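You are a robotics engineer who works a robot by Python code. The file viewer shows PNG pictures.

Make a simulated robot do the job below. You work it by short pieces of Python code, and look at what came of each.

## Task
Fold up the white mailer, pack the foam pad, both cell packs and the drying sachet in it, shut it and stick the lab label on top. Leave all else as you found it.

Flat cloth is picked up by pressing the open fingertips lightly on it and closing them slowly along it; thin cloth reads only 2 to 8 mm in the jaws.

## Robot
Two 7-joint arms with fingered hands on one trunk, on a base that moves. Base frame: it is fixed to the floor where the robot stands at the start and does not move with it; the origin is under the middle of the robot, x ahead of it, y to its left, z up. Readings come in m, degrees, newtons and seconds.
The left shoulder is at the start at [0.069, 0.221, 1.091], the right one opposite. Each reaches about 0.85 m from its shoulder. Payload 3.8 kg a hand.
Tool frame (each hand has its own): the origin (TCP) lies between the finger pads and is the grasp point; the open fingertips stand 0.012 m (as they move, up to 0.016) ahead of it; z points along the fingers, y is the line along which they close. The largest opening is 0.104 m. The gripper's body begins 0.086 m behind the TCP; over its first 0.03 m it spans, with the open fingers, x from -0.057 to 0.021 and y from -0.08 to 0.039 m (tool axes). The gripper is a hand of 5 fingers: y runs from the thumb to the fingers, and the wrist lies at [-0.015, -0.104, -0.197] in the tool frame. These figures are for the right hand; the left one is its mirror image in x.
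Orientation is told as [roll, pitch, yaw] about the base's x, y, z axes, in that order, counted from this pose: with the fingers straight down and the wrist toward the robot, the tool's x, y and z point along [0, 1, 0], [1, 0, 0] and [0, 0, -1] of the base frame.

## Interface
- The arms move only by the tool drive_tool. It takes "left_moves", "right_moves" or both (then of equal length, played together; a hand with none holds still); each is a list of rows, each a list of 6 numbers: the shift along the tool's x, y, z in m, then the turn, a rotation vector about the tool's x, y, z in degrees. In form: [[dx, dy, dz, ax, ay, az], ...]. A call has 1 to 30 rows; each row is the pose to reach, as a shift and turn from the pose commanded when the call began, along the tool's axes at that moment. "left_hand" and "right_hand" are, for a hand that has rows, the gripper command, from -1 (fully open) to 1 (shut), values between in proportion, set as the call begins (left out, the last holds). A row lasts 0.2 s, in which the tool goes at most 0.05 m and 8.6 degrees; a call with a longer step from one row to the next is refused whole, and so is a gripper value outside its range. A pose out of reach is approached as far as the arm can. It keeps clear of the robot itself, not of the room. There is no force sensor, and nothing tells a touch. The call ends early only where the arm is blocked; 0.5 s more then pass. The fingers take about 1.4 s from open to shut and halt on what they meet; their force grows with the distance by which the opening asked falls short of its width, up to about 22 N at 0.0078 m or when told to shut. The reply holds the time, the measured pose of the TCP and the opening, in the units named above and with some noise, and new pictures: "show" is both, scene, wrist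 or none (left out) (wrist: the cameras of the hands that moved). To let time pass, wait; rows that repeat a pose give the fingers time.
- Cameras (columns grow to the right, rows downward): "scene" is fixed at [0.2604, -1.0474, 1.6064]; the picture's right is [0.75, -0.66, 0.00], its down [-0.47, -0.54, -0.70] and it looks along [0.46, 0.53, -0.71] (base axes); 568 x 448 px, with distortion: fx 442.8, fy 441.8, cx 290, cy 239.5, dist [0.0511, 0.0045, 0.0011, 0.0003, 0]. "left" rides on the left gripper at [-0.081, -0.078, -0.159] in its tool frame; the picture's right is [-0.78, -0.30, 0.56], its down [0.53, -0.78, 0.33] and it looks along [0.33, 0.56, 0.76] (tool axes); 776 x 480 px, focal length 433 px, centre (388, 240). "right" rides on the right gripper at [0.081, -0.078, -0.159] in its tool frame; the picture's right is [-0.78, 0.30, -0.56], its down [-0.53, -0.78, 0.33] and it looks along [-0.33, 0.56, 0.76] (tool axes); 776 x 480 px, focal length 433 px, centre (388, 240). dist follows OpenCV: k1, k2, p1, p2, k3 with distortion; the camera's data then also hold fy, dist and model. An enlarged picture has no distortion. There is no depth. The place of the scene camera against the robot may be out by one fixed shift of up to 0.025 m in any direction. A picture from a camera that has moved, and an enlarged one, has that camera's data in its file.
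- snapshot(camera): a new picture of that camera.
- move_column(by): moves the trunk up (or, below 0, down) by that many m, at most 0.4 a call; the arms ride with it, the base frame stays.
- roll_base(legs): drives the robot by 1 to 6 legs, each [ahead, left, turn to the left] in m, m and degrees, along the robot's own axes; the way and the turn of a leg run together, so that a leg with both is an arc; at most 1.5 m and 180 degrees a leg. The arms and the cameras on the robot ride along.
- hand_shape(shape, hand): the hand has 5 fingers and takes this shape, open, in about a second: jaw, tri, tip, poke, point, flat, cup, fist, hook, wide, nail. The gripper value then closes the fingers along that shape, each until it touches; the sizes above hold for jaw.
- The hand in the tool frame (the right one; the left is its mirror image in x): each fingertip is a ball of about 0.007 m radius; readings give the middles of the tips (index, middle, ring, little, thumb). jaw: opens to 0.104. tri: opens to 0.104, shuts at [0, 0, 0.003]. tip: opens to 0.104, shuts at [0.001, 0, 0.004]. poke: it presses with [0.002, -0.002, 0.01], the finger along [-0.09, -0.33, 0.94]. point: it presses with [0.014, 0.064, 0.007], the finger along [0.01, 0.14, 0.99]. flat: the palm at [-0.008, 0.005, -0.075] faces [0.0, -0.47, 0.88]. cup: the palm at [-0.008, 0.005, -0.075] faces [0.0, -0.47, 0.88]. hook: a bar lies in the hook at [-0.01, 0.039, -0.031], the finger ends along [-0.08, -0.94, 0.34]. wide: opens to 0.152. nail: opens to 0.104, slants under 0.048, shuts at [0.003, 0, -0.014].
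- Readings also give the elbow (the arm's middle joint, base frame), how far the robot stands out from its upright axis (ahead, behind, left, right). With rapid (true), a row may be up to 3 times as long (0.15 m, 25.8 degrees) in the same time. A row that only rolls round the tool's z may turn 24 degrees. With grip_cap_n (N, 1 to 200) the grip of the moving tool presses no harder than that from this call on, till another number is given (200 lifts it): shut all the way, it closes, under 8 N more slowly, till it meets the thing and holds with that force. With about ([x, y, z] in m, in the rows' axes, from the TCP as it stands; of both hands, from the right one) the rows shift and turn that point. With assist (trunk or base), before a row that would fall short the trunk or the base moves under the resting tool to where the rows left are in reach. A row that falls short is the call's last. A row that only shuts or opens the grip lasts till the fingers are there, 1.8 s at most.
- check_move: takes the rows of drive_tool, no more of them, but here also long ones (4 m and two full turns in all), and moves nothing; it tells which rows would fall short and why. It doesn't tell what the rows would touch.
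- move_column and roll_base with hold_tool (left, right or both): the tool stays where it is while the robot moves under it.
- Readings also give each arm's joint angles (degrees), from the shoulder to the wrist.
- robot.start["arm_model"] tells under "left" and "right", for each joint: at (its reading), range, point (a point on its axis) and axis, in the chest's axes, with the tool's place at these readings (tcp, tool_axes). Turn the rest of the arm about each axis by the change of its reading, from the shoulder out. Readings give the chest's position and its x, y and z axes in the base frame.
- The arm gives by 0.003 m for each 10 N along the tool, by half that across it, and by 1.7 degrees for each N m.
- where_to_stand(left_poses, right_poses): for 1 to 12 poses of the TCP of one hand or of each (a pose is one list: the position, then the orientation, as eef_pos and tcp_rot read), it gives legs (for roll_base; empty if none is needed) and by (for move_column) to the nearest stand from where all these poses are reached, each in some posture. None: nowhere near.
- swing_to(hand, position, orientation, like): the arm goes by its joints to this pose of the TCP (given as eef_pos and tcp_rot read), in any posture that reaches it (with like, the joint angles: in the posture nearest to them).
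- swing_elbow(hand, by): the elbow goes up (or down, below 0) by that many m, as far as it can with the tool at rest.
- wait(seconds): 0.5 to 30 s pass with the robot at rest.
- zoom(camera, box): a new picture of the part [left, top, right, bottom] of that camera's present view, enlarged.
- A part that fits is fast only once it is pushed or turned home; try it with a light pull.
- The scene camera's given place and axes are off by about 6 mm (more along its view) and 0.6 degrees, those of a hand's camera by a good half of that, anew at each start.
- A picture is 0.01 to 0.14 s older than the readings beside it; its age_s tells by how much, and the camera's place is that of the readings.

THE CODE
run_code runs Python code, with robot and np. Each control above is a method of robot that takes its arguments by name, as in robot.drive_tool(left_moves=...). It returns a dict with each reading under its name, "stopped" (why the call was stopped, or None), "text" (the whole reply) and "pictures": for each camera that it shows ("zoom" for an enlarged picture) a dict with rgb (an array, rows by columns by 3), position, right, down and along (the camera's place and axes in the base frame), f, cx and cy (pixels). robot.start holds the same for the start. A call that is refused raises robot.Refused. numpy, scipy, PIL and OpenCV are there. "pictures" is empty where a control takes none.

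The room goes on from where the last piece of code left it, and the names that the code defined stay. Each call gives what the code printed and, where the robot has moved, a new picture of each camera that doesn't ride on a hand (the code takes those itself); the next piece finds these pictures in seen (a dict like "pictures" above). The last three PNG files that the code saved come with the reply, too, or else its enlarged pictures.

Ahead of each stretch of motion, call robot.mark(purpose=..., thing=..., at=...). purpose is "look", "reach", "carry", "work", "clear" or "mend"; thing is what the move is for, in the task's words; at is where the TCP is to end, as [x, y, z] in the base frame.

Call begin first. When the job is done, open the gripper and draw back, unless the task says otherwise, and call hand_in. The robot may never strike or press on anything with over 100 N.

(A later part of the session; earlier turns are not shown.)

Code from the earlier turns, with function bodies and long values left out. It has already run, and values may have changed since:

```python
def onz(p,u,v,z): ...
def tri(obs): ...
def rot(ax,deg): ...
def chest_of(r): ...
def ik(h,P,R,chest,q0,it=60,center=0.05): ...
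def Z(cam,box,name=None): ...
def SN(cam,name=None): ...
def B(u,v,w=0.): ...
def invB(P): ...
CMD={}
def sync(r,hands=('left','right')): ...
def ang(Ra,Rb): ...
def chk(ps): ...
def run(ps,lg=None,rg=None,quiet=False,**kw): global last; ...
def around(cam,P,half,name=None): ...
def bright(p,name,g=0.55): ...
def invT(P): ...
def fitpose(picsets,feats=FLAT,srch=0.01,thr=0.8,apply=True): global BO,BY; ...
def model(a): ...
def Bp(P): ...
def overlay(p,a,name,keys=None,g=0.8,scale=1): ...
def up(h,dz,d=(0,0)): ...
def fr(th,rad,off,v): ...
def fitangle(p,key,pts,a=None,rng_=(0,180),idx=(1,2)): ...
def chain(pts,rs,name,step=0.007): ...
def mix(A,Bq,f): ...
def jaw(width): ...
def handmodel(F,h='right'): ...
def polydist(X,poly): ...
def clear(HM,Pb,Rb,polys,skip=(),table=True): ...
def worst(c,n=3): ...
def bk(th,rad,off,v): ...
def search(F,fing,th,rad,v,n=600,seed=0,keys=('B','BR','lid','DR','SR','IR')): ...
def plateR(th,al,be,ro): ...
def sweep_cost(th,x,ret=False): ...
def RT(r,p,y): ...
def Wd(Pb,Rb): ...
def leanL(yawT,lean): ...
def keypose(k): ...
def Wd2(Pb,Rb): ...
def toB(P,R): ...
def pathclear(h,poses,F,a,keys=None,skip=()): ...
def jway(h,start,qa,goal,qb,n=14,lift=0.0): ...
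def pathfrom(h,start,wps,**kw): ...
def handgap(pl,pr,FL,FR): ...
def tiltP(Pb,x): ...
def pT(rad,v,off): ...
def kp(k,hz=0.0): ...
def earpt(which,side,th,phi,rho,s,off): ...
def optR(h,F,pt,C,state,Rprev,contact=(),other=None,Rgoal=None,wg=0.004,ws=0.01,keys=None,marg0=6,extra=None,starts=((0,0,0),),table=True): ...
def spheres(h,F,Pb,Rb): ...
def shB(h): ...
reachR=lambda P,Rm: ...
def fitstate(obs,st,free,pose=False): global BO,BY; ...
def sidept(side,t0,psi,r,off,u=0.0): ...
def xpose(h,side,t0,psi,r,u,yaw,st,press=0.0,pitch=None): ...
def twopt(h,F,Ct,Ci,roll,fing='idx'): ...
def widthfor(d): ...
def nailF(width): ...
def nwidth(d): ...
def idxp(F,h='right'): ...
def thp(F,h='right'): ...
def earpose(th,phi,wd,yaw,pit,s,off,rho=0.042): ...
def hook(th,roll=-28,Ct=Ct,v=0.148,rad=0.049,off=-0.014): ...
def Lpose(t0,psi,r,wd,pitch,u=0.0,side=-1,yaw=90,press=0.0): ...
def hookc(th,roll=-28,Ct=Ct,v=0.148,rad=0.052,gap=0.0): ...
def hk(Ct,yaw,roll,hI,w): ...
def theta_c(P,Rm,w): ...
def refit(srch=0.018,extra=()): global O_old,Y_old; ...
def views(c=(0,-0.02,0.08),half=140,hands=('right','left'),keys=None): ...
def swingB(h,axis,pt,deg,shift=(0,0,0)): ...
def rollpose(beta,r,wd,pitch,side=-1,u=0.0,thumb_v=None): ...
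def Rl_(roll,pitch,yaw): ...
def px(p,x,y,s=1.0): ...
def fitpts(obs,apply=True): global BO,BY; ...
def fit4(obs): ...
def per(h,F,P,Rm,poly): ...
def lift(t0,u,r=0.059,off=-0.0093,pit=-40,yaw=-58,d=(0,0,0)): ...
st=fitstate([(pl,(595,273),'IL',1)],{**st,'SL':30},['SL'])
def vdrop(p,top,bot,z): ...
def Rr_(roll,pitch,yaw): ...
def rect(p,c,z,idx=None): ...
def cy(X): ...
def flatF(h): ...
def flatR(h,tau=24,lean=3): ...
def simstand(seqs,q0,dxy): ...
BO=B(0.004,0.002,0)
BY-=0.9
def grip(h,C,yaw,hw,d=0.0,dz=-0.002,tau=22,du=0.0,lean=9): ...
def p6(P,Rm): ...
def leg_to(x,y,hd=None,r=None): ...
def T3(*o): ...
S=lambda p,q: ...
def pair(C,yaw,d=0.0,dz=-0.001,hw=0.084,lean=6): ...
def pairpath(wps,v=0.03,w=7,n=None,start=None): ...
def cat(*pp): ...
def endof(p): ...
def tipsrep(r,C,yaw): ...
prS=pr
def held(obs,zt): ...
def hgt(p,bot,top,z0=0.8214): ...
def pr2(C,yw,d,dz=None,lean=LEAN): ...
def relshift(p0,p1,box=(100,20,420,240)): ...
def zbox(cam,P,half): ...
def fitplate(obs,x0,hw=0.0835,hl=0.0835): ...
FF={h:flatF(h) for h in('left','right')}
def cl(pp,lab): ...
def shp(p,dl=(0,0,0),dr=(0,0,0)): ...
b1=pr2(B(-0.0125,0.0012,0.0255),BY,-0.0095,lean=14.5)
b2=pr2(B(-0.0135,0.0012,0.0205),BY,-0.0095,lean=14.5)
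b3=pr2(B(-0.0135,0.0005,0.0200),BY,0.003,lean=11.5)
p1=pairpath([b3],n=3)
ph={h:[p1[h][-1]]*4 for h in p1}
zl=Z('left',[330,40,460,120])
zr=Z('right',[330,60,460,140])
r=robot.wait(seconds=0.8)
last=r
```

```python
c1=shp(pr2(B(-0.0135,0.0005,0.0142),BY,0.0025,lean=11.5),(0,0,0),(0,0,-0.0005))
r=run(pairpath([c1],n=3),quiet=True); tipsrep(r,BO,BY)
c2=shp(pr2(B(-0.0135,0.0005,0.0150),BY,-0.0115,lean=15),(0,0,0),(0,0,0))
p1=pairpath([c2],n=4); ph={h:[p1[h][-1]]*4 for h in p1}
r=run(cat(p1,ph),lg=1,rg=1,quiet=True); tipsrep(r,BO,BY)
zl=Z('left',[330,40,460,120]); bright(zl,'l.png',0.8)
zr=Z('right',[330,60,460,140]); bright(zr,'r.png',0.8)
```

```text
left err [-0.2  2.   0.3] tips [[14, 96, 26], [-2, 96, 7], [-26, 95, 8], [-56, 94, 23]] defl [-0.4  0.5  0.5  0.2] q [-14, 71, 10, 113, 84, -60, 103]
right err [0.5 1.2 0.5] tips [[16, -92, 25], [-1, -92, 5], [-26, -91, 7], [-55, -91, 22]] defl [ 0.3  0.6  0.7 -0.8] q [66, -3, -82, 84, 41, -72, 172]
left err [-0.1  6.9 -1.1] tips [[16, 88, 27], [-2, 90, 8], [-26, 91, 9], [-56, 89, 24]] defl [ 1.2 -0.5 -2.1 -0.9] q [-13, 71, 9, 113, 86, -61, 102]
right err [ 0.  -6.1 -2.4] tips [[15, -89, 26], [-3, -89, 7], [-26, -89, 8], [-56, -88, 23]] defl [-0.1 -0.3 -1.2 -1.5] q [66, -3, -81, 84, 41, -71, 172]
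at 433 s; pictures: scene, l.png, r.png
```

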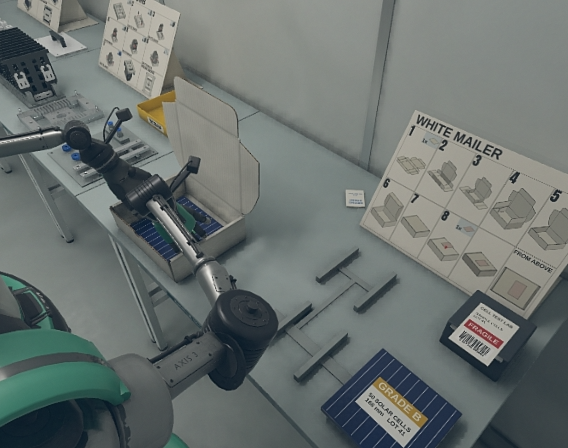

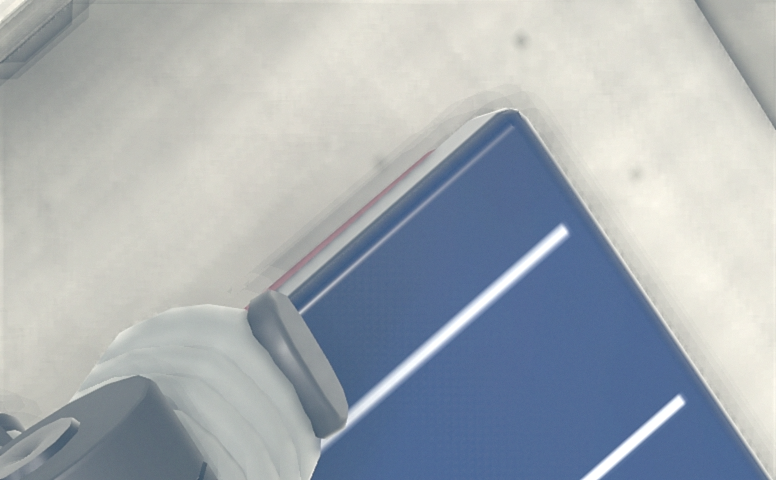

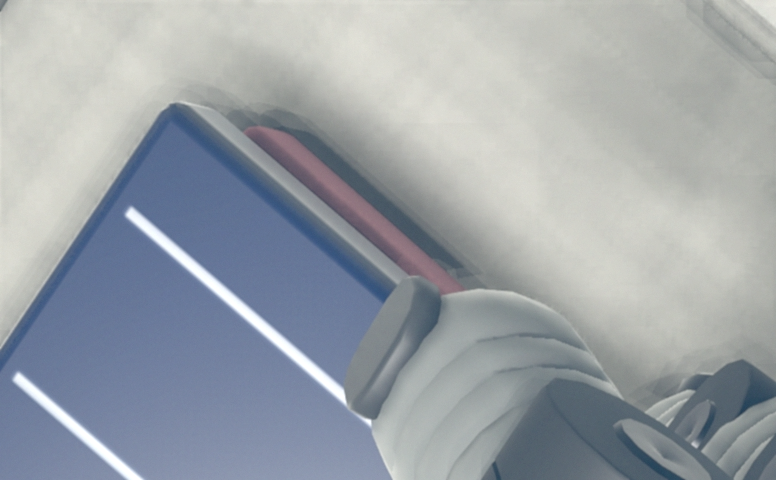

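```python
c3=pr2(B(-0.0125,0.0005,0.0185),BY,-0.012,lean=15)
c4=pr2(B(0.0005,0.0005,0.0185),BY,-0.012,lean=15)
p1=pairpath([c3],n=2); p2=pairpath([c4],n=5,start=endof(p1))
robot.mark(purpose='mend',thing='foam pad under the first cell pack',at=c4['right'][0].tolist())
r=run(cat(p1,p2),quiet=True); tipsrep(r,BO,BY)
zl=Z('left',[330,40,460,120]); bright(zl,'l.png',0.8)
zl2=Z('left',[230,330,450,466]); bright(zl2,'l2.png',0.6)
zr2=Z('right',[340,335,560,471]); bright(zr2,'r2.png',0.6)
```

```text
left err [-1.1  8.2 -1.2] tips [[28, 91, 29], [11, 92, 13], [-12, 91, 13], [-43, 87, 28]] defl [-0.5 -0.6 -0.8  1.5] q [-6, 72, 2, 111, 86, -61, 103]
right err [-0.2 -5.5 -4.2] tips [[28, -88, 27], [9, -89, 6], [-14, -88, 9], [-42, -81, 26]] defl [-0.1 -1.3 -1.2  4.2] q [67, -4, -81, 81, 44, -70, 171]
at 435 s; pictures: scene, l.png, l2.png, r2.png
```

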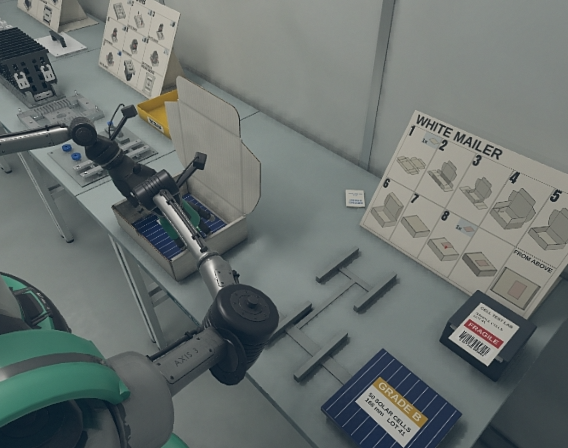

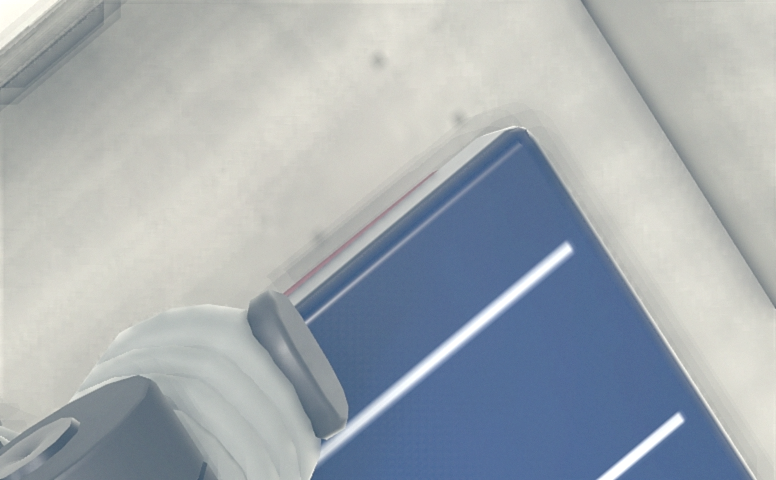

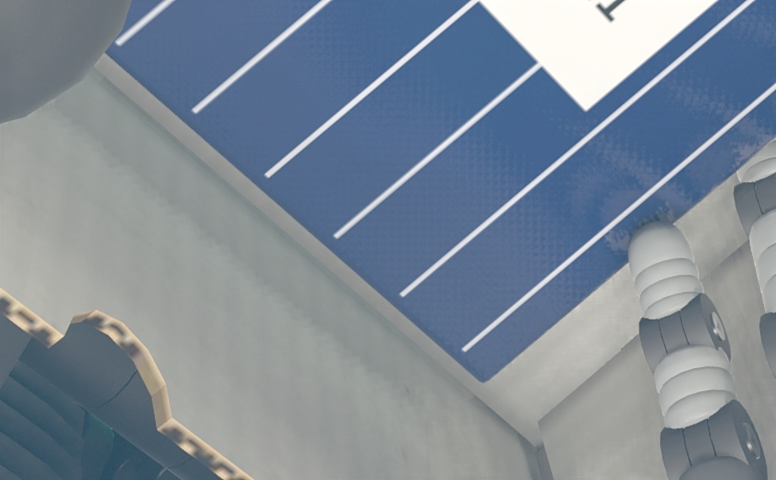

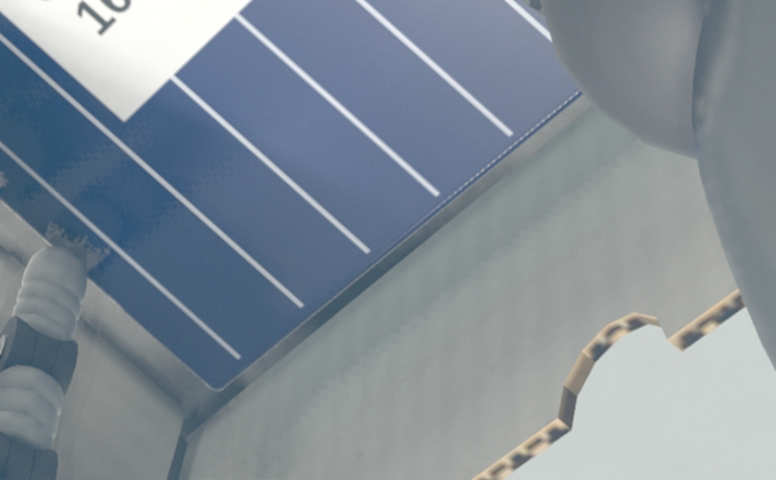

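```python
for nm,p,uv in(('floor corner NR',zl2,(541,445)),('floor corner NL',zr2,(186,436))):
    print(nm,np.round(invB(onz(p,*uv,BO[2])),4))
for nm,p,uv in(('pack NR',zl2,(484,384)),('pack NL',zr2,(218,391))):
    print(nm,np.round(invB(onz(p,*uv,BO[2]+0.022)),4))
pl=SN('left'); pr=SN('right'); K=['F','B','IL','IR','SL','SR','lid']
overlay(pl,st,'l.png',keys=K);overlay(pr,st,'r.png',keys=K)
ps=around('scene',B(0,0,0.05),80); overlay(ps,st,'s.png',keys=K+['DR'],scale=1.6)
```

```text
floor corner NR [-0.0951 -0.1182  0.    ]
floor corner NL [-0.0939  0.1235  0.    ]
pack NR [-0.084  -0.0776  0.022 ]
pack NL [-0.082  0.089  0.022]
at 435 s; pictures: l.png, r.png, s.png
```

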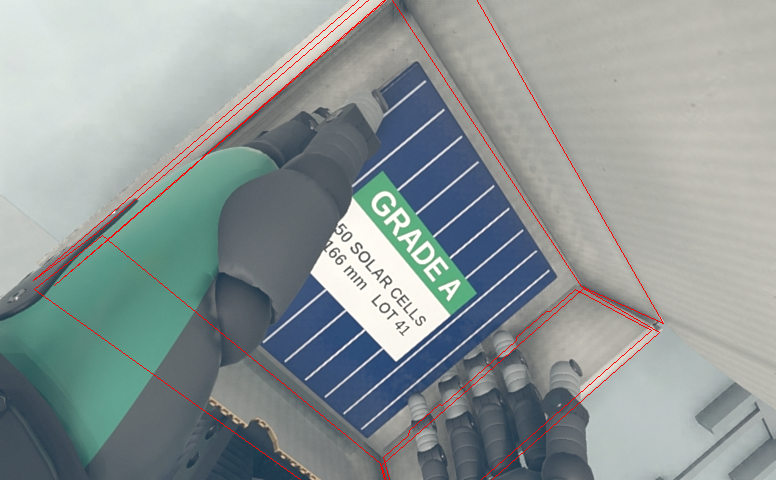

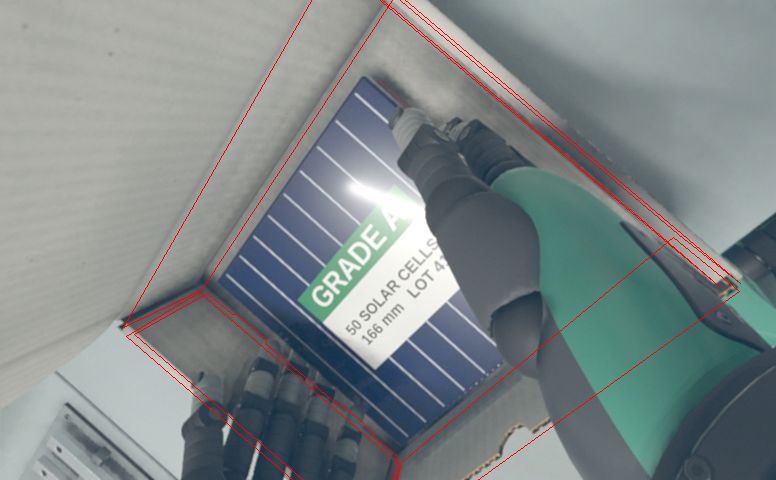

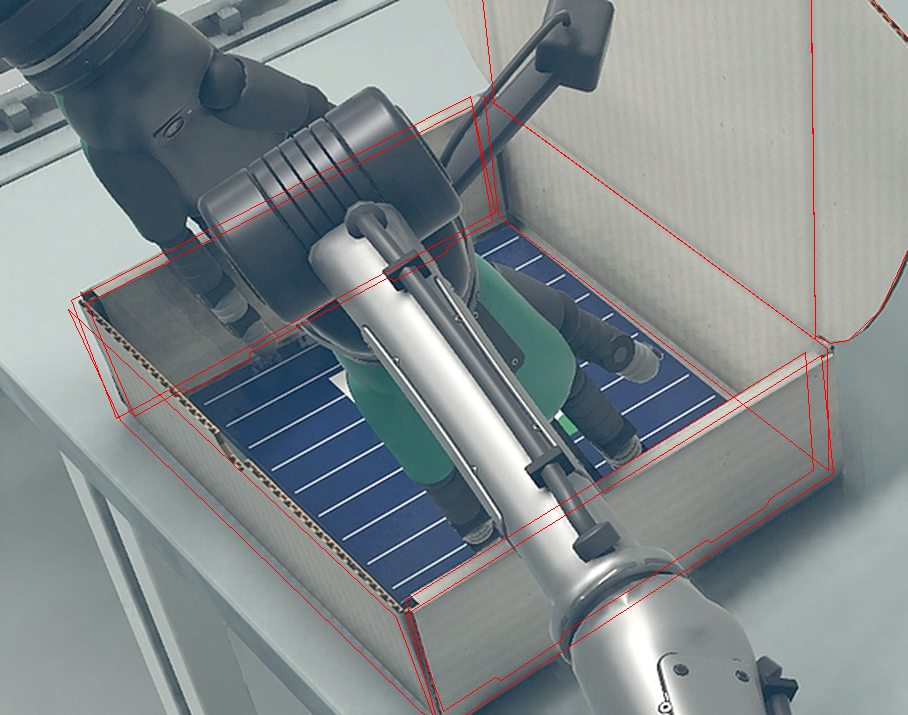

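```python
print(np.round(invB(pl['position']),3),np.round(invB(pr['position']),3))
for nm,p,e,wl in(('L cam',zl2,(440,345),(440,366)),('L cam',zl2,(130,79),(120,92)),('R cam',zr2,(260,355),(262,378)),('R cam',zr2,(560,112),(565,126))):
    print(nm,'foam limit',np.round(invB(onz(p,*e,BO[2]+0.009)),4),'wall',np.round(invB(onz(p,*wl,BO[2])),4))
m=model(st)
for k in('F','B','SL','SR'): print(k,np.round(m[k],4).tolist())
bright(ps,'s.png',0.8)
```

```text
[0.011 0.117 0.254] [ 0.014 -0.12   0.258]
L cam foam limit [-0.089  -0.0743  0.009 ] wall [-0.096  -0.0853  0.    ]
L cam foam limit [-0.0883  0.012   0.009 ] wall [-0.0949  0.0075  0.    ]
R cam foam limit [-0.0872  0.0865  0.009 ] wall [-0.0949  0.0982  0.    ]
R cam foam limit [-0.0891  0.0013  0.009 ] wall [-0.0954  0.0072  0.    ]
F [[-0.1015, -0.1225, -0.0015], [-0.1051, -0.1225, 0.0669], [-0.1051, 0.1225, 0.0669], [-0.1015, 0.1225, -0.0015]]
B [[0.1015, -0.1225, -0.0015], [0.1075, -0.1225, 0.0667], [0.1075, 0.1225, 0.0667], [0.1015, 0.1225, -0.0015]]
SL [[-0.102, 0.125, -0.0015], [-0.102, 0.125, 0.068], [0.102, 0.125, 0.068], [0.102, 0.125, -0.0015]]
SR [[-0.102, -0.125, -0.0015], [-0.102, -0.125, 0.068], [0.102, -0.125, 0.068], [0.102, -0.125, -0.0015]]
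at 435 s; pictures: s.png
```

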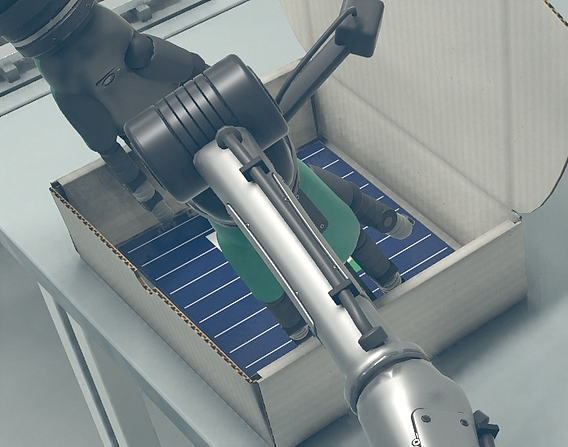

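```python
c5=shp(pr2(B(0.002,0.0,0.020),BY,-0.012,lean=15),(0,0,0),(0,0,0.003))
c6=shp(pr2(B(0.0065,0.0,0.020),BY,-0.012,lean=15),(0,0,0),(0,0,0.003))
c7=shp(pr2(B(0.0065,0.0,0.0155),BY,-0.012,lean=15),(0,0,0),(0,0,0.001))
r=run(pairpath([c5,c6,c7],n=6),quiet=True); tipsrep(r,BO,BY)
c8=pr2(B(0.0065,-0.0005,0.0165),BY,0.0055,lean=8.5)
p1=pairpath([c8],n=4); ph={h:[p1[h][-1]]*5 for h in p1}
robot.mark(purpose='clear',thing='first cell pack',at=c8['right'][0].tolist())
r=run(cat(p1,ph),lg=-1,rg=-1,quiet=True); tipsrep(r,BO,BY)
pl=SN('left'); pr=SN('right'); bright(pl,'l.png',0.7); bright(pr,'r.png',0.7)
```

```text
left err [-1.2  8.1 -0.4] tips [[34, 91, 28], [18, 90, 10], [-6, 88, 12], [-37, 88, 28]] defl [-0.5  0.8  2.3  0.9] q [-2, 71, -1, 110, 86, -62, 103]
right err [ 2.5 -6.7 -1. ] tips [[37, -89, 28], [20, -90, 10], [-5, -90, 11], [-34, -85, 26]] defl [ 1.1 -0.2 -0.7  2.8] q [71, -4, -84, 79, 47, -67, 172]
left err [-0.6  2.  -1.9] tips [[35, 97, 25], [17, 98, 8], [-7, 98, 8], [-37, 94, 24]] defl [-0.5  0.9 -0.7  0.9] q [-1, 72, -3, 111, 81, -62, 105]
right err [ 0.4  0.6 -1.2] tips [[36, -94, 25], [19, -96, 6], [-5, -96, 8], [-35, -93, 22]] defl [1.1 0.8 0.5 0.7] q [72, -6, -85, 78, 47, -70, 171]
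at 439 s; pictures: scene, l.png, r.png
```

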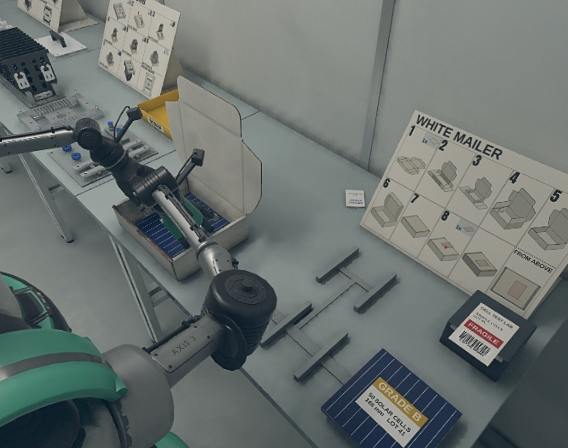

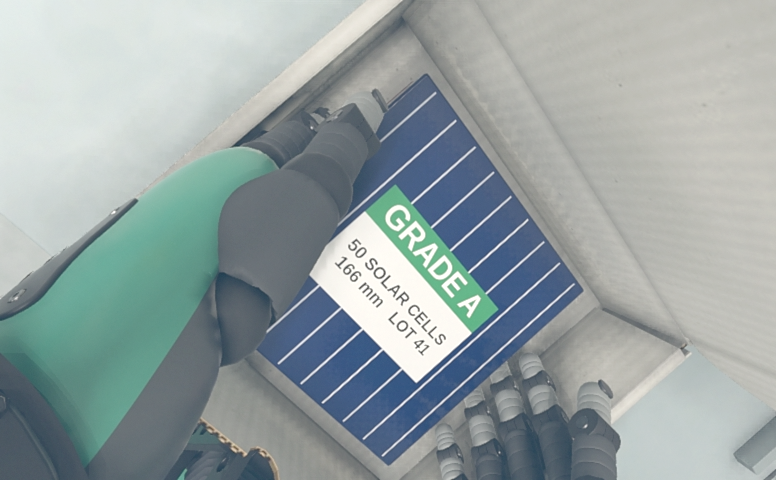

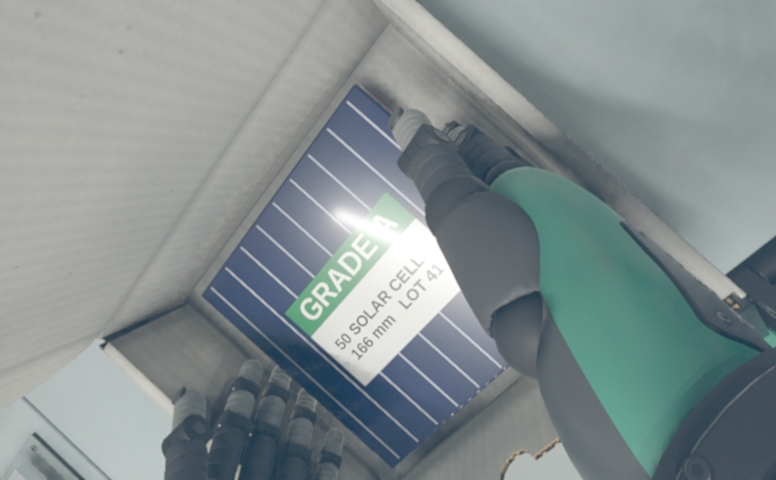

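```python
BO_old,BY_old=BO.copy(),BY
zl2=Z('left',[600,260,760,359]); bright(zl2,'l.png',0.7)
zr2=Z('right',[60,280,220,379]); bright(zr2,'r.png',0.7)
ps=around('scene',B(0,0,0.04),80); overlay(ps,st,'s.png',keys=['F','B','SL','SR'],scale=1.6)
obs=[(pl,(427,73),'FL'),(pr,(203,294),'FL'),(pl,(584,289),'FR'),(pr,(355,84),'FR'),(pr,(393,467),'NL'),(pl,(388,466),'NR')]
x=fitplate(obs,[0,0,0.02])
```

```text
[ 0.0105 -0.      0.0222  0.3644  0.5153  0.2982] res [ 0.5  1.1  0.   0.6 -1.2  0.9 -0.9  0.9 -0.9 -0.5  1.3 -0. ]
at 439 s; pictures: l.png, r.png, s.png
```

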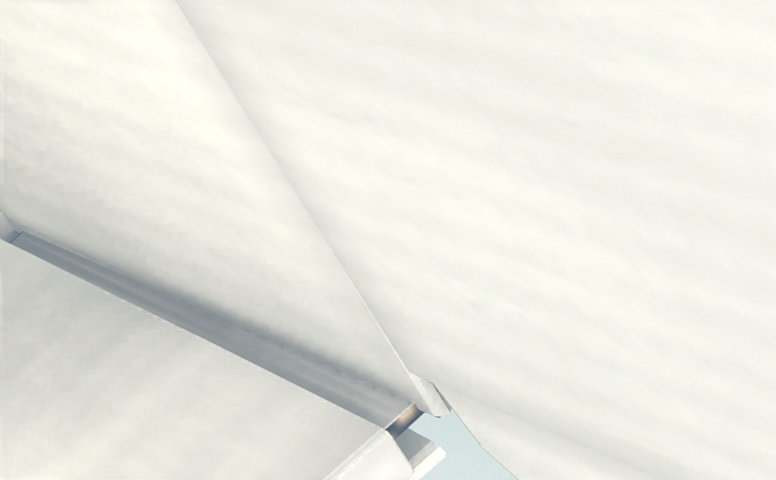

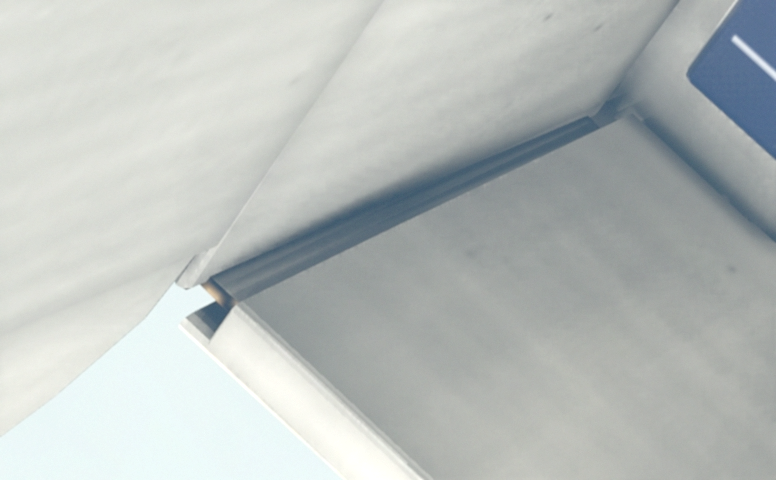

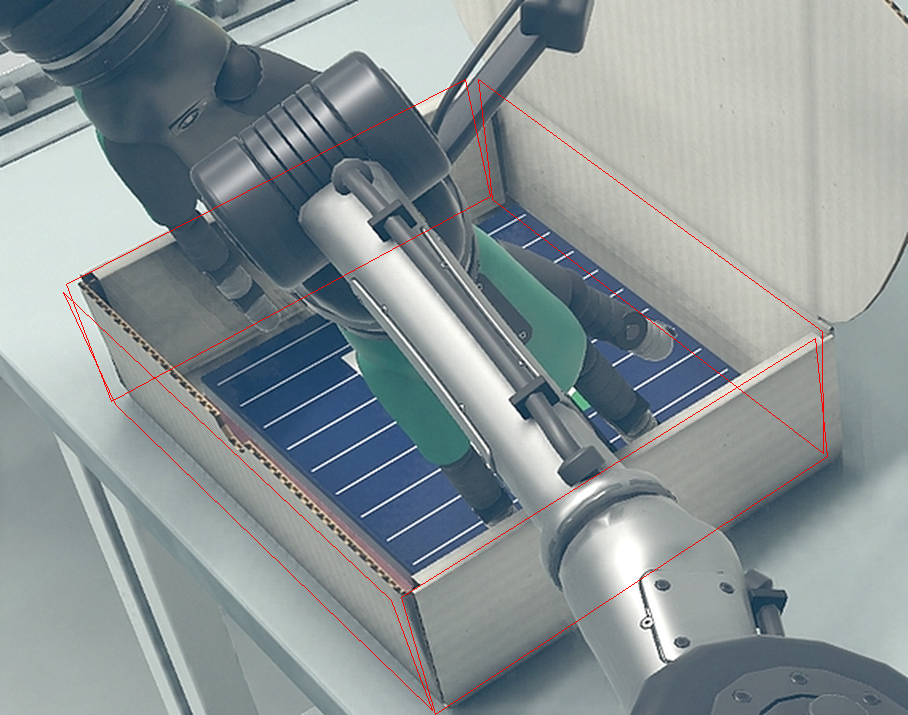

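```python
PA=Bp(x[:3]); YA=BY+x[5]
fitpts([(zl2,(446,452),(0.102,-0.1265,0.068)),(zr2,(180,322),(0.102,0.1265,0.068)),(ps,px(ps,79,276,1.6),(-0.102,0.1265,0.068)),(ps,px(ps,835,336,1.6),(0.102,-0.1265,0.068)),(ps,px(ps,442,707,1.6),(-0.102,-0.1265,-0.002))])
print(BO,BY,'pack A',invB(PA),YA-BY)
overlay(ps,st,'s.png',keys=['F','B','SL','SR'],scale=1.6)
def chmove(r,dang=0,dxy=(0,0),dz=0):
    cp,cR=chest_of(r); x0,y0,h0=r['robot x, y, heading']; o=np.array([x0,y0,0]); Q=rot([0,0,1],dang)
    return o+Q@(cp-o)+np.array([dxy[0],dxy[1],dz]),Q@cR
def simseq(seqs,q0,ch,hands=('left','right'),start=None):
    qe={}
    for h in hands:
        q=np.array(q0[h]); out=[]; prev=None if start is None else start[h]
        for nm_,pp in seqs:
            rows=pathfrom(h,prev,[pp[h]]) if prev is not None else [pp[h]]; prev=pp[h]; mm=999; ee=0
            for P,Rm in rows: q,e,mg,pts=ik(h,P,Rm,ch,q,it=25); mm=min(mm,mg); ee=max(ee,e)
            out.append((nm_,round(mm),round(ee,3),np.round(q).astype(int).tolist(),np.round(pts[3],2).tolist()))
        print(h); [print('  ',o_) for o_ in out]; qe[h]=q
    return qe
CB=np.array([0.6035,-0.9085,0.8442]); YB=1.4
q0={h:last[h+'_joint angles'] for h in('left','right')}
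def back(pp,r,dang,dxy=(0,0)):
    x0,y0,h0=r['robot x, y, heading']; o=np.array([x0,y0,0]); Q=rot([0,0,1],-dang)
    return {h:(o+Q@(pp[h][0]-o-np.array([dxy[0],dxy[1],0])),Q@pp[h][1]) for h in pp}
for dang,dxy in((-9,(0,0)),(-14,(0,0)),(0,(0,-0.1)),(-10,(0.02,-0.03))):
    print('===',dang,dxy)
    simseq([('up',pr2(B(0,0,0.105),BY,0.008,lean=12)),('overB',back(pr2(CB+[0,0,0.06],YB,0.01),last,dang,dxy)),('B',back(pr2(CB,YB,-0.0105),last,dang,dxy))],q0,chest_of(last),start=CMD)
```

```text
change [ 8.  -0.5 -0.7] res [-0.5  0.9  0.5  0.7  2.4 -2.2 -1.  -0.5  3.4  0. ]
table frame [-0.0818 -0.0317  0.    ] 0.19
[ 0.5876 -0.2722  0.8244] 2.308808599968376 pack A [0.0024 0.0005 0.0222] 0.9971938047415736
=== -9 (0, 0)
left
   ('up', 31, np.float64(0.0), [-2, 80, 9, 112, 95, -68, 105], [0.17, -0.06, 1.15])
   ('overB', 6, np.float64(0.0), [47, -17, -49, 81, 15, -88, 153], [0.36, -0.45, 1.01])
   ('B', 4, np.float64(0.0), [44, -19, -51, 73, 12, -78, 153], [0.35, -0.46, 1.0])
right
   ('up', 9, np.float64(0.0), [51, -14, -53, 86, 23, -92, 152], [0.39, -0.69, 1.02])
   ('overB', 12, np.float64(0.0), [37, 73, -30, 95, 100, -71, 90], [0.26, -1.06, 1.13])
   ('B', 48, np.float64(0.0), [31, 70, -32, 95, 96, -64, 89], [0.26, -1.06, 1.11])
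=== -14 (0, 0)
left
   ('up', 31, np.float64(0.0), [-2, 80, 9, 112, 95, -68, 105], [0.17, -0.06, 1.15])
   ('overB', 8, np.float64(0.0), [43, -15, -44, 86, 10, -91, 152], [0.35, -0.44, 0.99])
   ('B', 7, np.float64(0.0), [40, -16, -45, 78, 7, -81, 152], [0.33, -0.44, 0.99])
right
   ('up', 9, np.float64(0.0), [51, -14, -53, 86, 23, -92, 152], [0.39, -0.69, 1.02])
   ('overB', 12, np.float64(0.0), [51, 65, -42, 90, 97, -73, 90], [0.3, -1.04, 1.12])
   ('B', 46, np.float64(0.0), [45, 63, -45, 91, 94, -66, 89], [0.3, -1.04, 1.1])
=== 0 (0, -0.1)
left
   ('up', 31, np.float64(0.0), [-2, 80, 9, 112, 95, -68, 105], [0.17, -0.06, 1.15])
   ('overB', 13, np.float64(0.0), [42, -10, -49, 94, 20, -91, 146], [0.35, -0.41, 0.99])
   ('B', 11, np.float64(0.0), [37, -12, -51, 87, 15, -83, 144], [0.33, -0.42, 0.97])
right
   ('up', 9, np.float64(0.0), [51, -14, -53, 86, 23, -92, 152], [0.39, -0.69, 1.02])
   ('overB', 12, np.float64(0.0), [-8, 76, 11, 115, 92, -65, 107], [0.2, -1.08, 1.13])
   ('B', 29, np.float64(0.0), [-1, 74, -5, 114, 86, -57, 108], [0.21, -1.07, 1.11])
=== -10 (0.02, -0.03)
left
   ('up', 31, np.float64(0.0), [-2, 80, 9, 112, 95, -68, 105], [0.17, -0.06, 1.15])
   ('overB', 9, np.float64(0.0), [38, -14, -46, 93, 10, -93, 150], [0.33, -0.44, 0.98])
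   ('B', 7, np.float64(0.0), [34, -16, -48, 85, 6, -83, 150], [0.31, -0.44, 0.97])
right
   ('up', 9, np.float64(0.0), [51, -14, -53, 86, 23, -92, 152], [0.39, -0.69, 1.02])
   ('overB', 12, np.float64(0.0), [33, 75, -29, 103, 98, -68, 95], [0.26, -1.07, 1.13])
   ('B', 41, np.float64(0.0), [29, 71, -32, 103, 93, -62, 95], [0.26, -1.06, 1.11])
at 439 s; pictures: s.png
```

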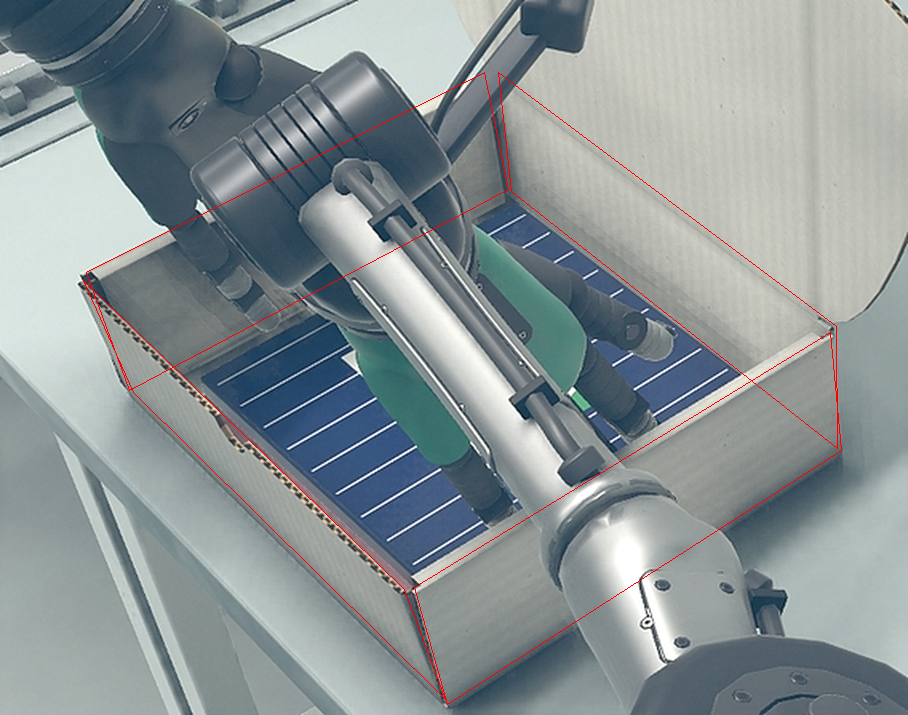

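```python
u1=pr2(B(-0.002,-0.0005,0.085),BY+0.5,0.0055,lean=8.5)
u2=pr2(B(-0.010,-0.02,0.112),BY,0.008,lean=12)
u3=pr2(B(-0.015,-0.27,0.108),BY+3,0.010,lean=15)
u4=back(pr2(CB+[0,0,0.055],YB,0.011),last,-9)
p1=pairpath([u1],v=0.025); p2=pairpath([u2,u3,u4],v=0.042,start=endof(p1)); PS=cat(p1,p2); print(len(PS['left']))
for h in PS: print(h,pathclear(h,PS[h],FF[h],st,keys=['IL','IR','F','B','lid','DL','DR','tuck','SL','SR']))
r=chk(PS)
```

```text
22
left [('IL', 'mid', 6), ('IL', 'mid', 9), ('IL', 'mid', 13), ('IL', 'mid_tip', 16), ('IL', 'mid_tip', 36), ('IL', 'mid_tip', 58), ('F', 'lit_tip', 66), ('F', 'lit_tip', 65), ('F', 'lit_tip', 63), ('IR', 'ring_tip', 53), ('IR', 'ring_tip', 29), ('SR', 'mid_tip', 28), ('SR', 'mid_tip', 52), ('SR', 'mid_tip', 83), ('table', 'mid_tip', 88), ('table', 'mid_tip', 84), ('table', 'mid_tip', 80), ('table', 'mid_tip', 77), ('table', 'mid_tip', 73), ('table', 'mid_tip', 70), ('table', 'mid_tip', 67), ('table', 'mid_tip', 64)]
right [('IR', 'mid', 6), ('IR', 'mid', 9), ('IR', 'mid', 12), ('IR', 'mid_tip', 15), ('IR', 'mid_tip', 17), ('SR', 'mid_tip', 27), ('SR', 'ring_tip', 40), ('SR', 'ring_tip', 66), ('DR', 'th_tip', 93), ('table', 'mid_tip', 97), ('table', 'mid_tip', 96), ('table', 'mid_tip', 96), ('table', 'mid_tip', 95), ('table', 'mid_tip', 91), ('table', 'mid_tip', 87), ('table', 'mid_tip', 83), ('table', 'mid_tip', 79), ('table', 'mid_tip', 75), ('table', 'mid_tip', 71), ('table', 'mid_tip', 68), ('table', 'mid_tip', 65), ('table', 'mid_tip', 62)]
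every row is in reach
left fingertips at the last pose, as now bent (base frame): [[0.658, -0.722, 0.909], [0.642, -0.726, 0.892], [0.619, -0.731, 0.893], [0.59, -0.738, 0.909], [0.668, -0.718, 0.963]]
right fingertips at the last pose, as now bent (base frame): [[0.696, -0.926, 0.909], [0.679, -0.929, 0.891], [0.655, -0.932, 0.892], [0.626, -0.936, 0.907], [0.706, -0.927, 0.962]]
at 439 s; pictures: scene
```

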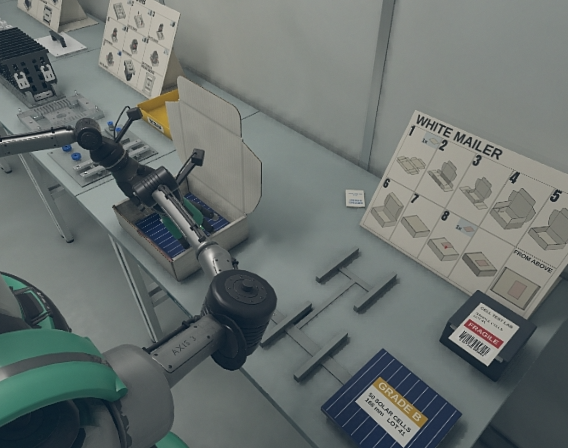

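```python
robot.mark(purpose='reach',thing='second cell pack',at=pr2(CB,YB,0.009)['right'][0].tolist())
r=run(PS,quiet=True)
if not r['stopped']:
    r=robot.roll_base(legs=[[0,0,-9]]); last=r; sync(r); print(r['stopped'],r['robot x, y, heading'])
    tipsrep(r,CB,YB)
    pl=SN('left'); pr=SN('right'); bright(pl,'l.png',0.7); bright(pr,'r.png',0.7)
```

```text
None [0.1333, -0.5749, -6.3]
left err [0. 0. 0.] tips [[29, 105, 63], [12, 104, 45], [-12, 105, 46], [-42, 104, 62]] defl [ 0.8  0.9 -0.7  0.9] q [62, -6, -65, 83, 34, -80, 168]
right err [0. 0. 0.] tips [[31, -100, 62], [13, -100, 44], [-11, -100, 44], [-40, -99, 60]] defl [ 1.1  0.8 -0.5  0.7] q [46, 76, -43, 95, 104, -66, 89]
at 446 s; pictures: scene, l.png, r.png
```

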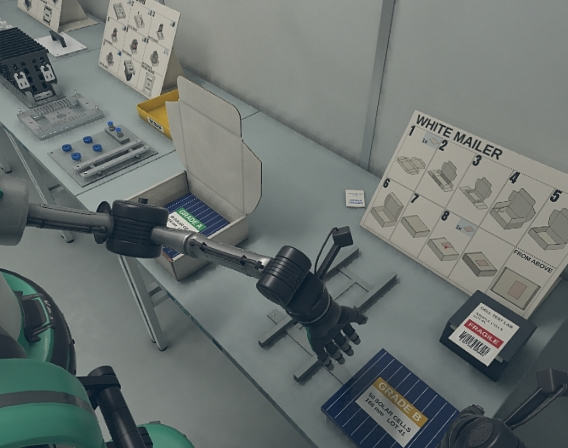

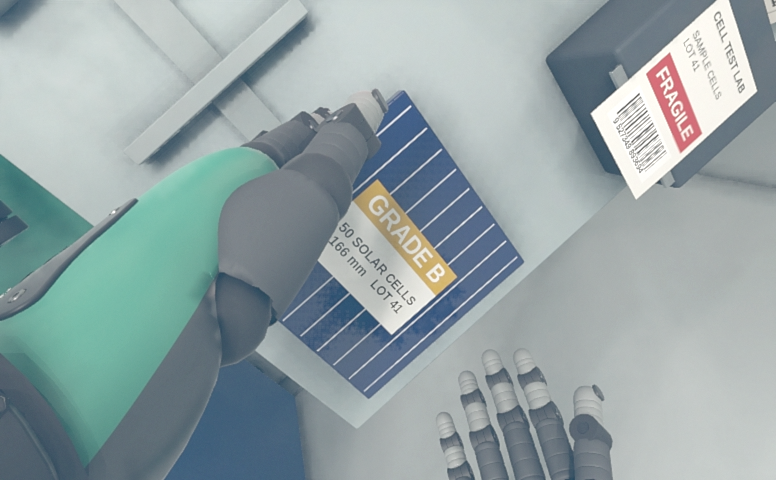

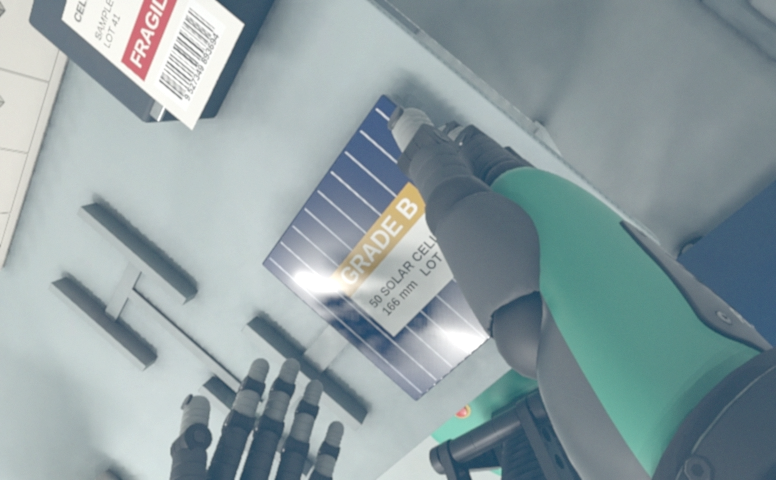

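```python
plL,prL=pl,pr
obs=[(pl,(403,90),'FL'),(pr,(263,264),'FL'),(pl,(523,261),'FR'),(pr,(386,94),'FR'),(pr,(417,400),'NL'),(pl,(368,398),'NR')]
x=fitplate(obs,invB(CB)); print(Bp(x[:3]),BY+x[5])
for o in ([(pl,403,90),(pr,263,264)],[(pl,523,261),(pr,386,94)]): print(tri(o))
zlL=Z('left',[536,0,776,200+0]); bright(zlL,'l.png',0.7)
zrL=Z('right',[20,0,280,160]); bright(zrL,'r.png',0.7)
zsL=Z('scene',[425,280,545,390]); bright(zsL,'s.png',0.7)
```

```text
[-0.0088 -0.6366  0.0233  1.8076  0.4517 -0.899 ] res [ 0.8  2.5  0.3  0.2 -1.6  0.4 -2.   1.5 -0.7 -0.4  0.8 -0.1]
[ 0.6044 -0.9087  0.8477] 1.4098132700048653
(array([ 0.687 , -0.8213,  0.8475]), [0.0002, 0.0002])
(array([ 0.6907, -0.9919,  0.8429]), [0.0011, 0.0011])
at 446 s; pictures: l.png, r.png, s.png
```

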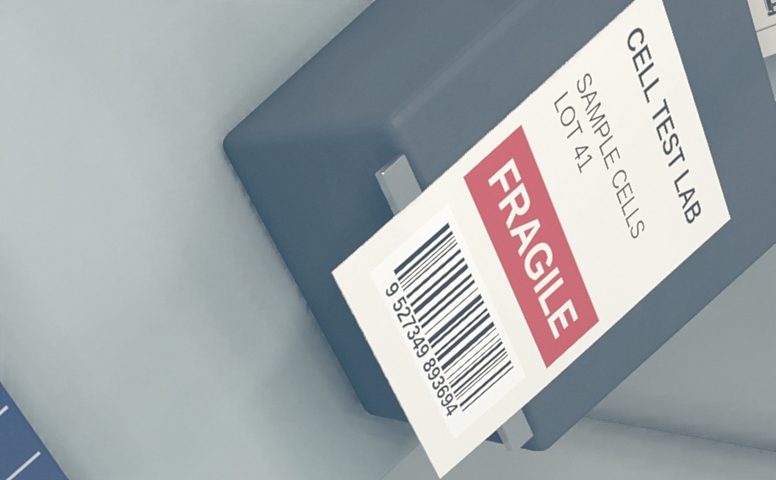

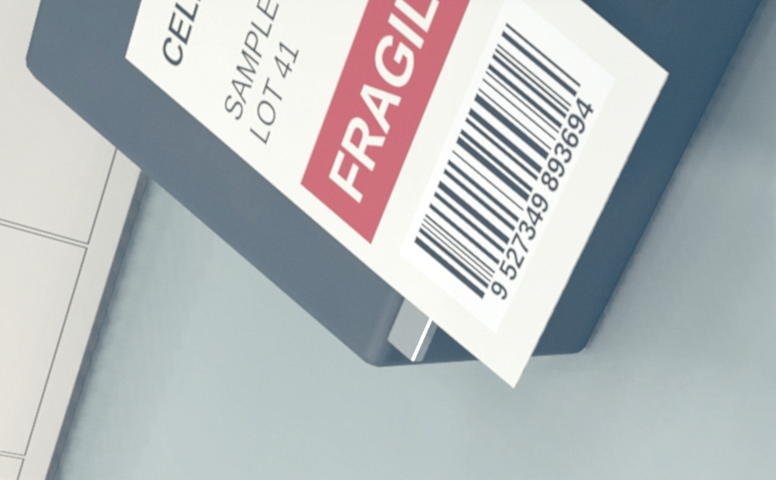

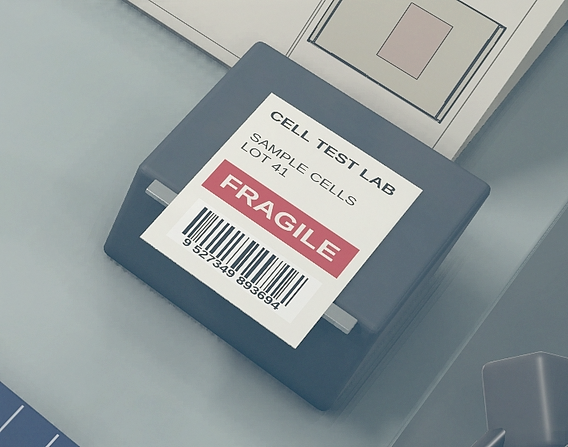

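```python
CB=np.array([0.6050,-0.9087,0.8440]); YB=1.3
g1=pr2(CB+[0,-0.001,0.004],YB,0.009); g2=pr2(CB+[0,-0.001,0],YB,0.003); g3=pr2(CB+[0,-0.001,0],YB,-0.011)
p1=pairpath([g1,g2],v=0.02)
rr=chk(p1)
if 'every row' in rr['text']:
    r=run(p1,quiet=True); tipsrep(r,CB,YB)
    p2=pairpath([g3],n=4); ph={h:[p2[h][-1]]*4 for h in p2}
    r=run(cat(p2,ph),lg=1,rg=1,quiet=True); tipsrep(r,CB,YB)
    robot.mark(purpose='carry',thing='second cell pack',at=pr2(B(0.002,0,0.03),BY,-0.011)['right'][0].tolist())
    g4=pr2(CB+[0,-0.001,0.022],YB,-0.011)
    r=run(pairpath([g4],n=5),quiet=True); tipsrep(r,CB,YB)
    pl=SN('left'); pr=SN('right'); bright(pl,'l.png',0.7); bright(pr,'r.png',0.7)
```

```text
every row is in reach
left fingertips at the last pose, as now bent (base frame): [[0.63, -0.813, 0.857], [0.614, -0.814, 0.838], [0.59, -0.815, 0.839], [0.56, -0.817, 0.855], [0.64, -0.81, 0.909]]
right fingertips at the last pose, as now bent (base frame): [[0.635, -1.003, 0.855], [0.617, -1.003, 0.836], [0.593, -1.003, 0.837], [0.563, -1.002, 0.853], [0.644, -1.006, 0.907]]
left err [-1.5  1.8  2.6] tips [[27, 95, 13], [10, 94, -4], [-14, 95, -4], [-44, 93, 13]] defl [ 0.8  0.9 -0.7  0.9] q [63, -5, -74, 77, 36, -71, 172]
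right err [-0.8  1.2  0.4] tips [[28, -94, 10], [11, -94, -8], [-13, -94, -8], [-42, -92, 8]] defl [ 1.1  0.8 -0.5  0.7] q [42, 74, -45, 93, 102, -60, 87]
left err [0.3 6.  0.1] tips [[28, 87, 12], [10, 89, -6], [-13, 88, -4], [-42, 85, 12]] defl [ 0.8 -1.6 -1.2  0.9] q [65, -8, -75, 72, 38, -71, 172]
right err [-1.3 -4.5  1.3] tips [[27, -87, 12], [10, -91, -6], [-14, -91, -6], [-43, -84, 12]] defl [ 1.1 -2.9 -3.8  2.4] q [42, 74, -46, 95, 99, -60, 90]
left err [ 1.6  8.  -2.2] tips [[29, 89, 32], [13, 89, 16], [-10, 89, 16], [-42, 88, 31]] defl [ 0.8  0.6 -0.3 -0.1] q [66, -8, -73, 74, 38, -74, 172]
right err [-1.6 -6.7 -0.9] tips [[27, -89, 32], [8, -91, 14], [-15, -91, 15], [-43, -85, 31]] defl [ 1.1 -0.7 -1.2  3.4] q [43, 75, -45, 97, 100, -62, 91]
at 451 s; pictures: scene, l.png, r.png
```

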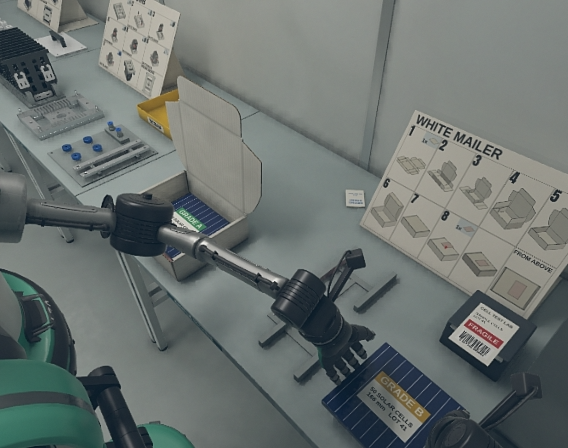

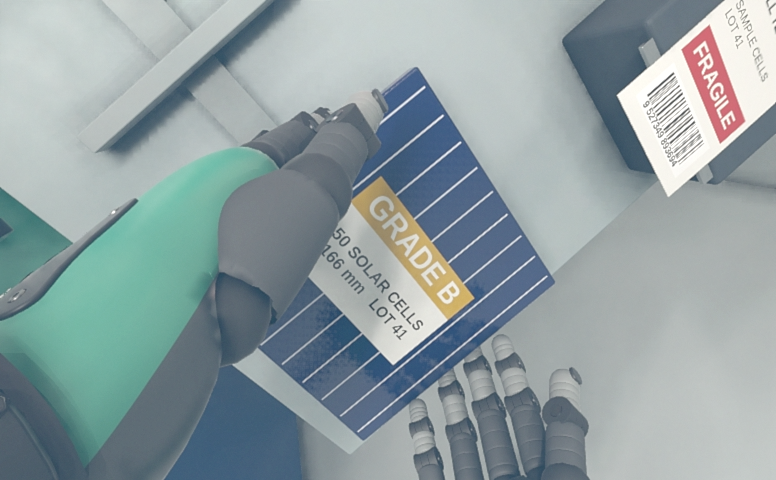

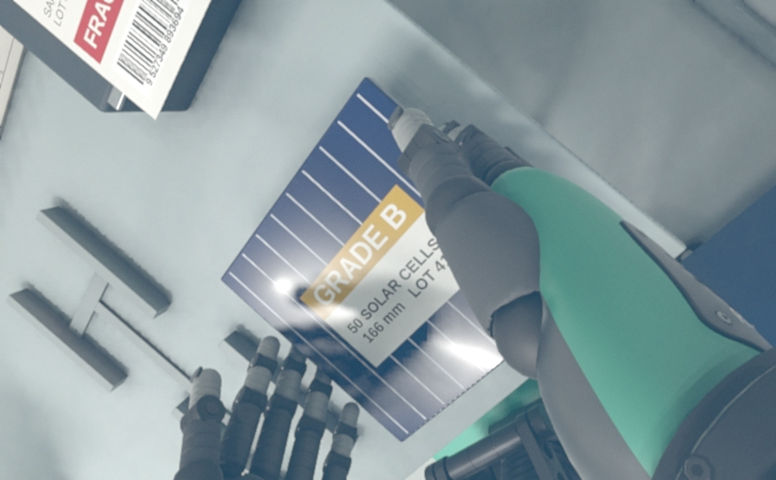

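```python
obs=[(pl,(416,66),'FL'),(pr,(222,278),'FL'),(pl,(555,280),'FR'),(pr,(366,76),'FR'),(pr,(403,441),'NL'),(pl,(361,442),'NR')]
x=fitplate(obs,invB(CB)); print(Bp(x[:3])-(CB+[0,-0.001,0.022]),BY+x[5])
zS=Z('scene',[330,178,380,218]); bright(zS,'s.png',0.8)
for uv in[(27,226),(100,229),(105,282),(38,282)]: print(np.round(onz(prS,*uv,0.826),4))
for nm,o in(('NL',[(zlL,332,271),(zrL,514,388),(zsL,140,237)]),('NR',[(zlL,440,478),(zrL,669,73),(zsL,296,348)]),('FL',[(zrL,125,58),(zsL,273,93)]),('FR',[(zlL,730,218),(zsL,422,190)])):
    X,e=tri(o); print(nm,np.round(X,4),e)
bright(prS,'r.png',0.8)
```

```text
[-0.0066 -0.6364  0.0432  0.9331  0.4418 -2.2818] res [ 0.9  1.7  0.6  0.7 -1.1  0.9 -1.2  2.3 -1.8 -0.4  3.5 -0.3]
[0.0017 0.0013 0.0016] 0.027038572101806047
[ 1.0433 -0.4622  0.826 ]
[ 0.9886 -0.5096  0.826 ]
[ 0.9597 -0.4752  0.826 ]
[ 1.0085 -0.4275  0.826 ]
NL [ 0.767  -0.8995  0.8927] [0.0001, 0.0004, 0.0005]
NR [ 0.7699 -0.9763  0.8924] [0.0002, 0.0003, 0.0003]
FL [ 0.8794 -0.8967  0.896 ] [0.0004, 0.0004]
FR [ 0.8834 -0.9714  0.894 ] [0.0003, 0.0003]
at 451 s; pictures: s.png, r.png
```

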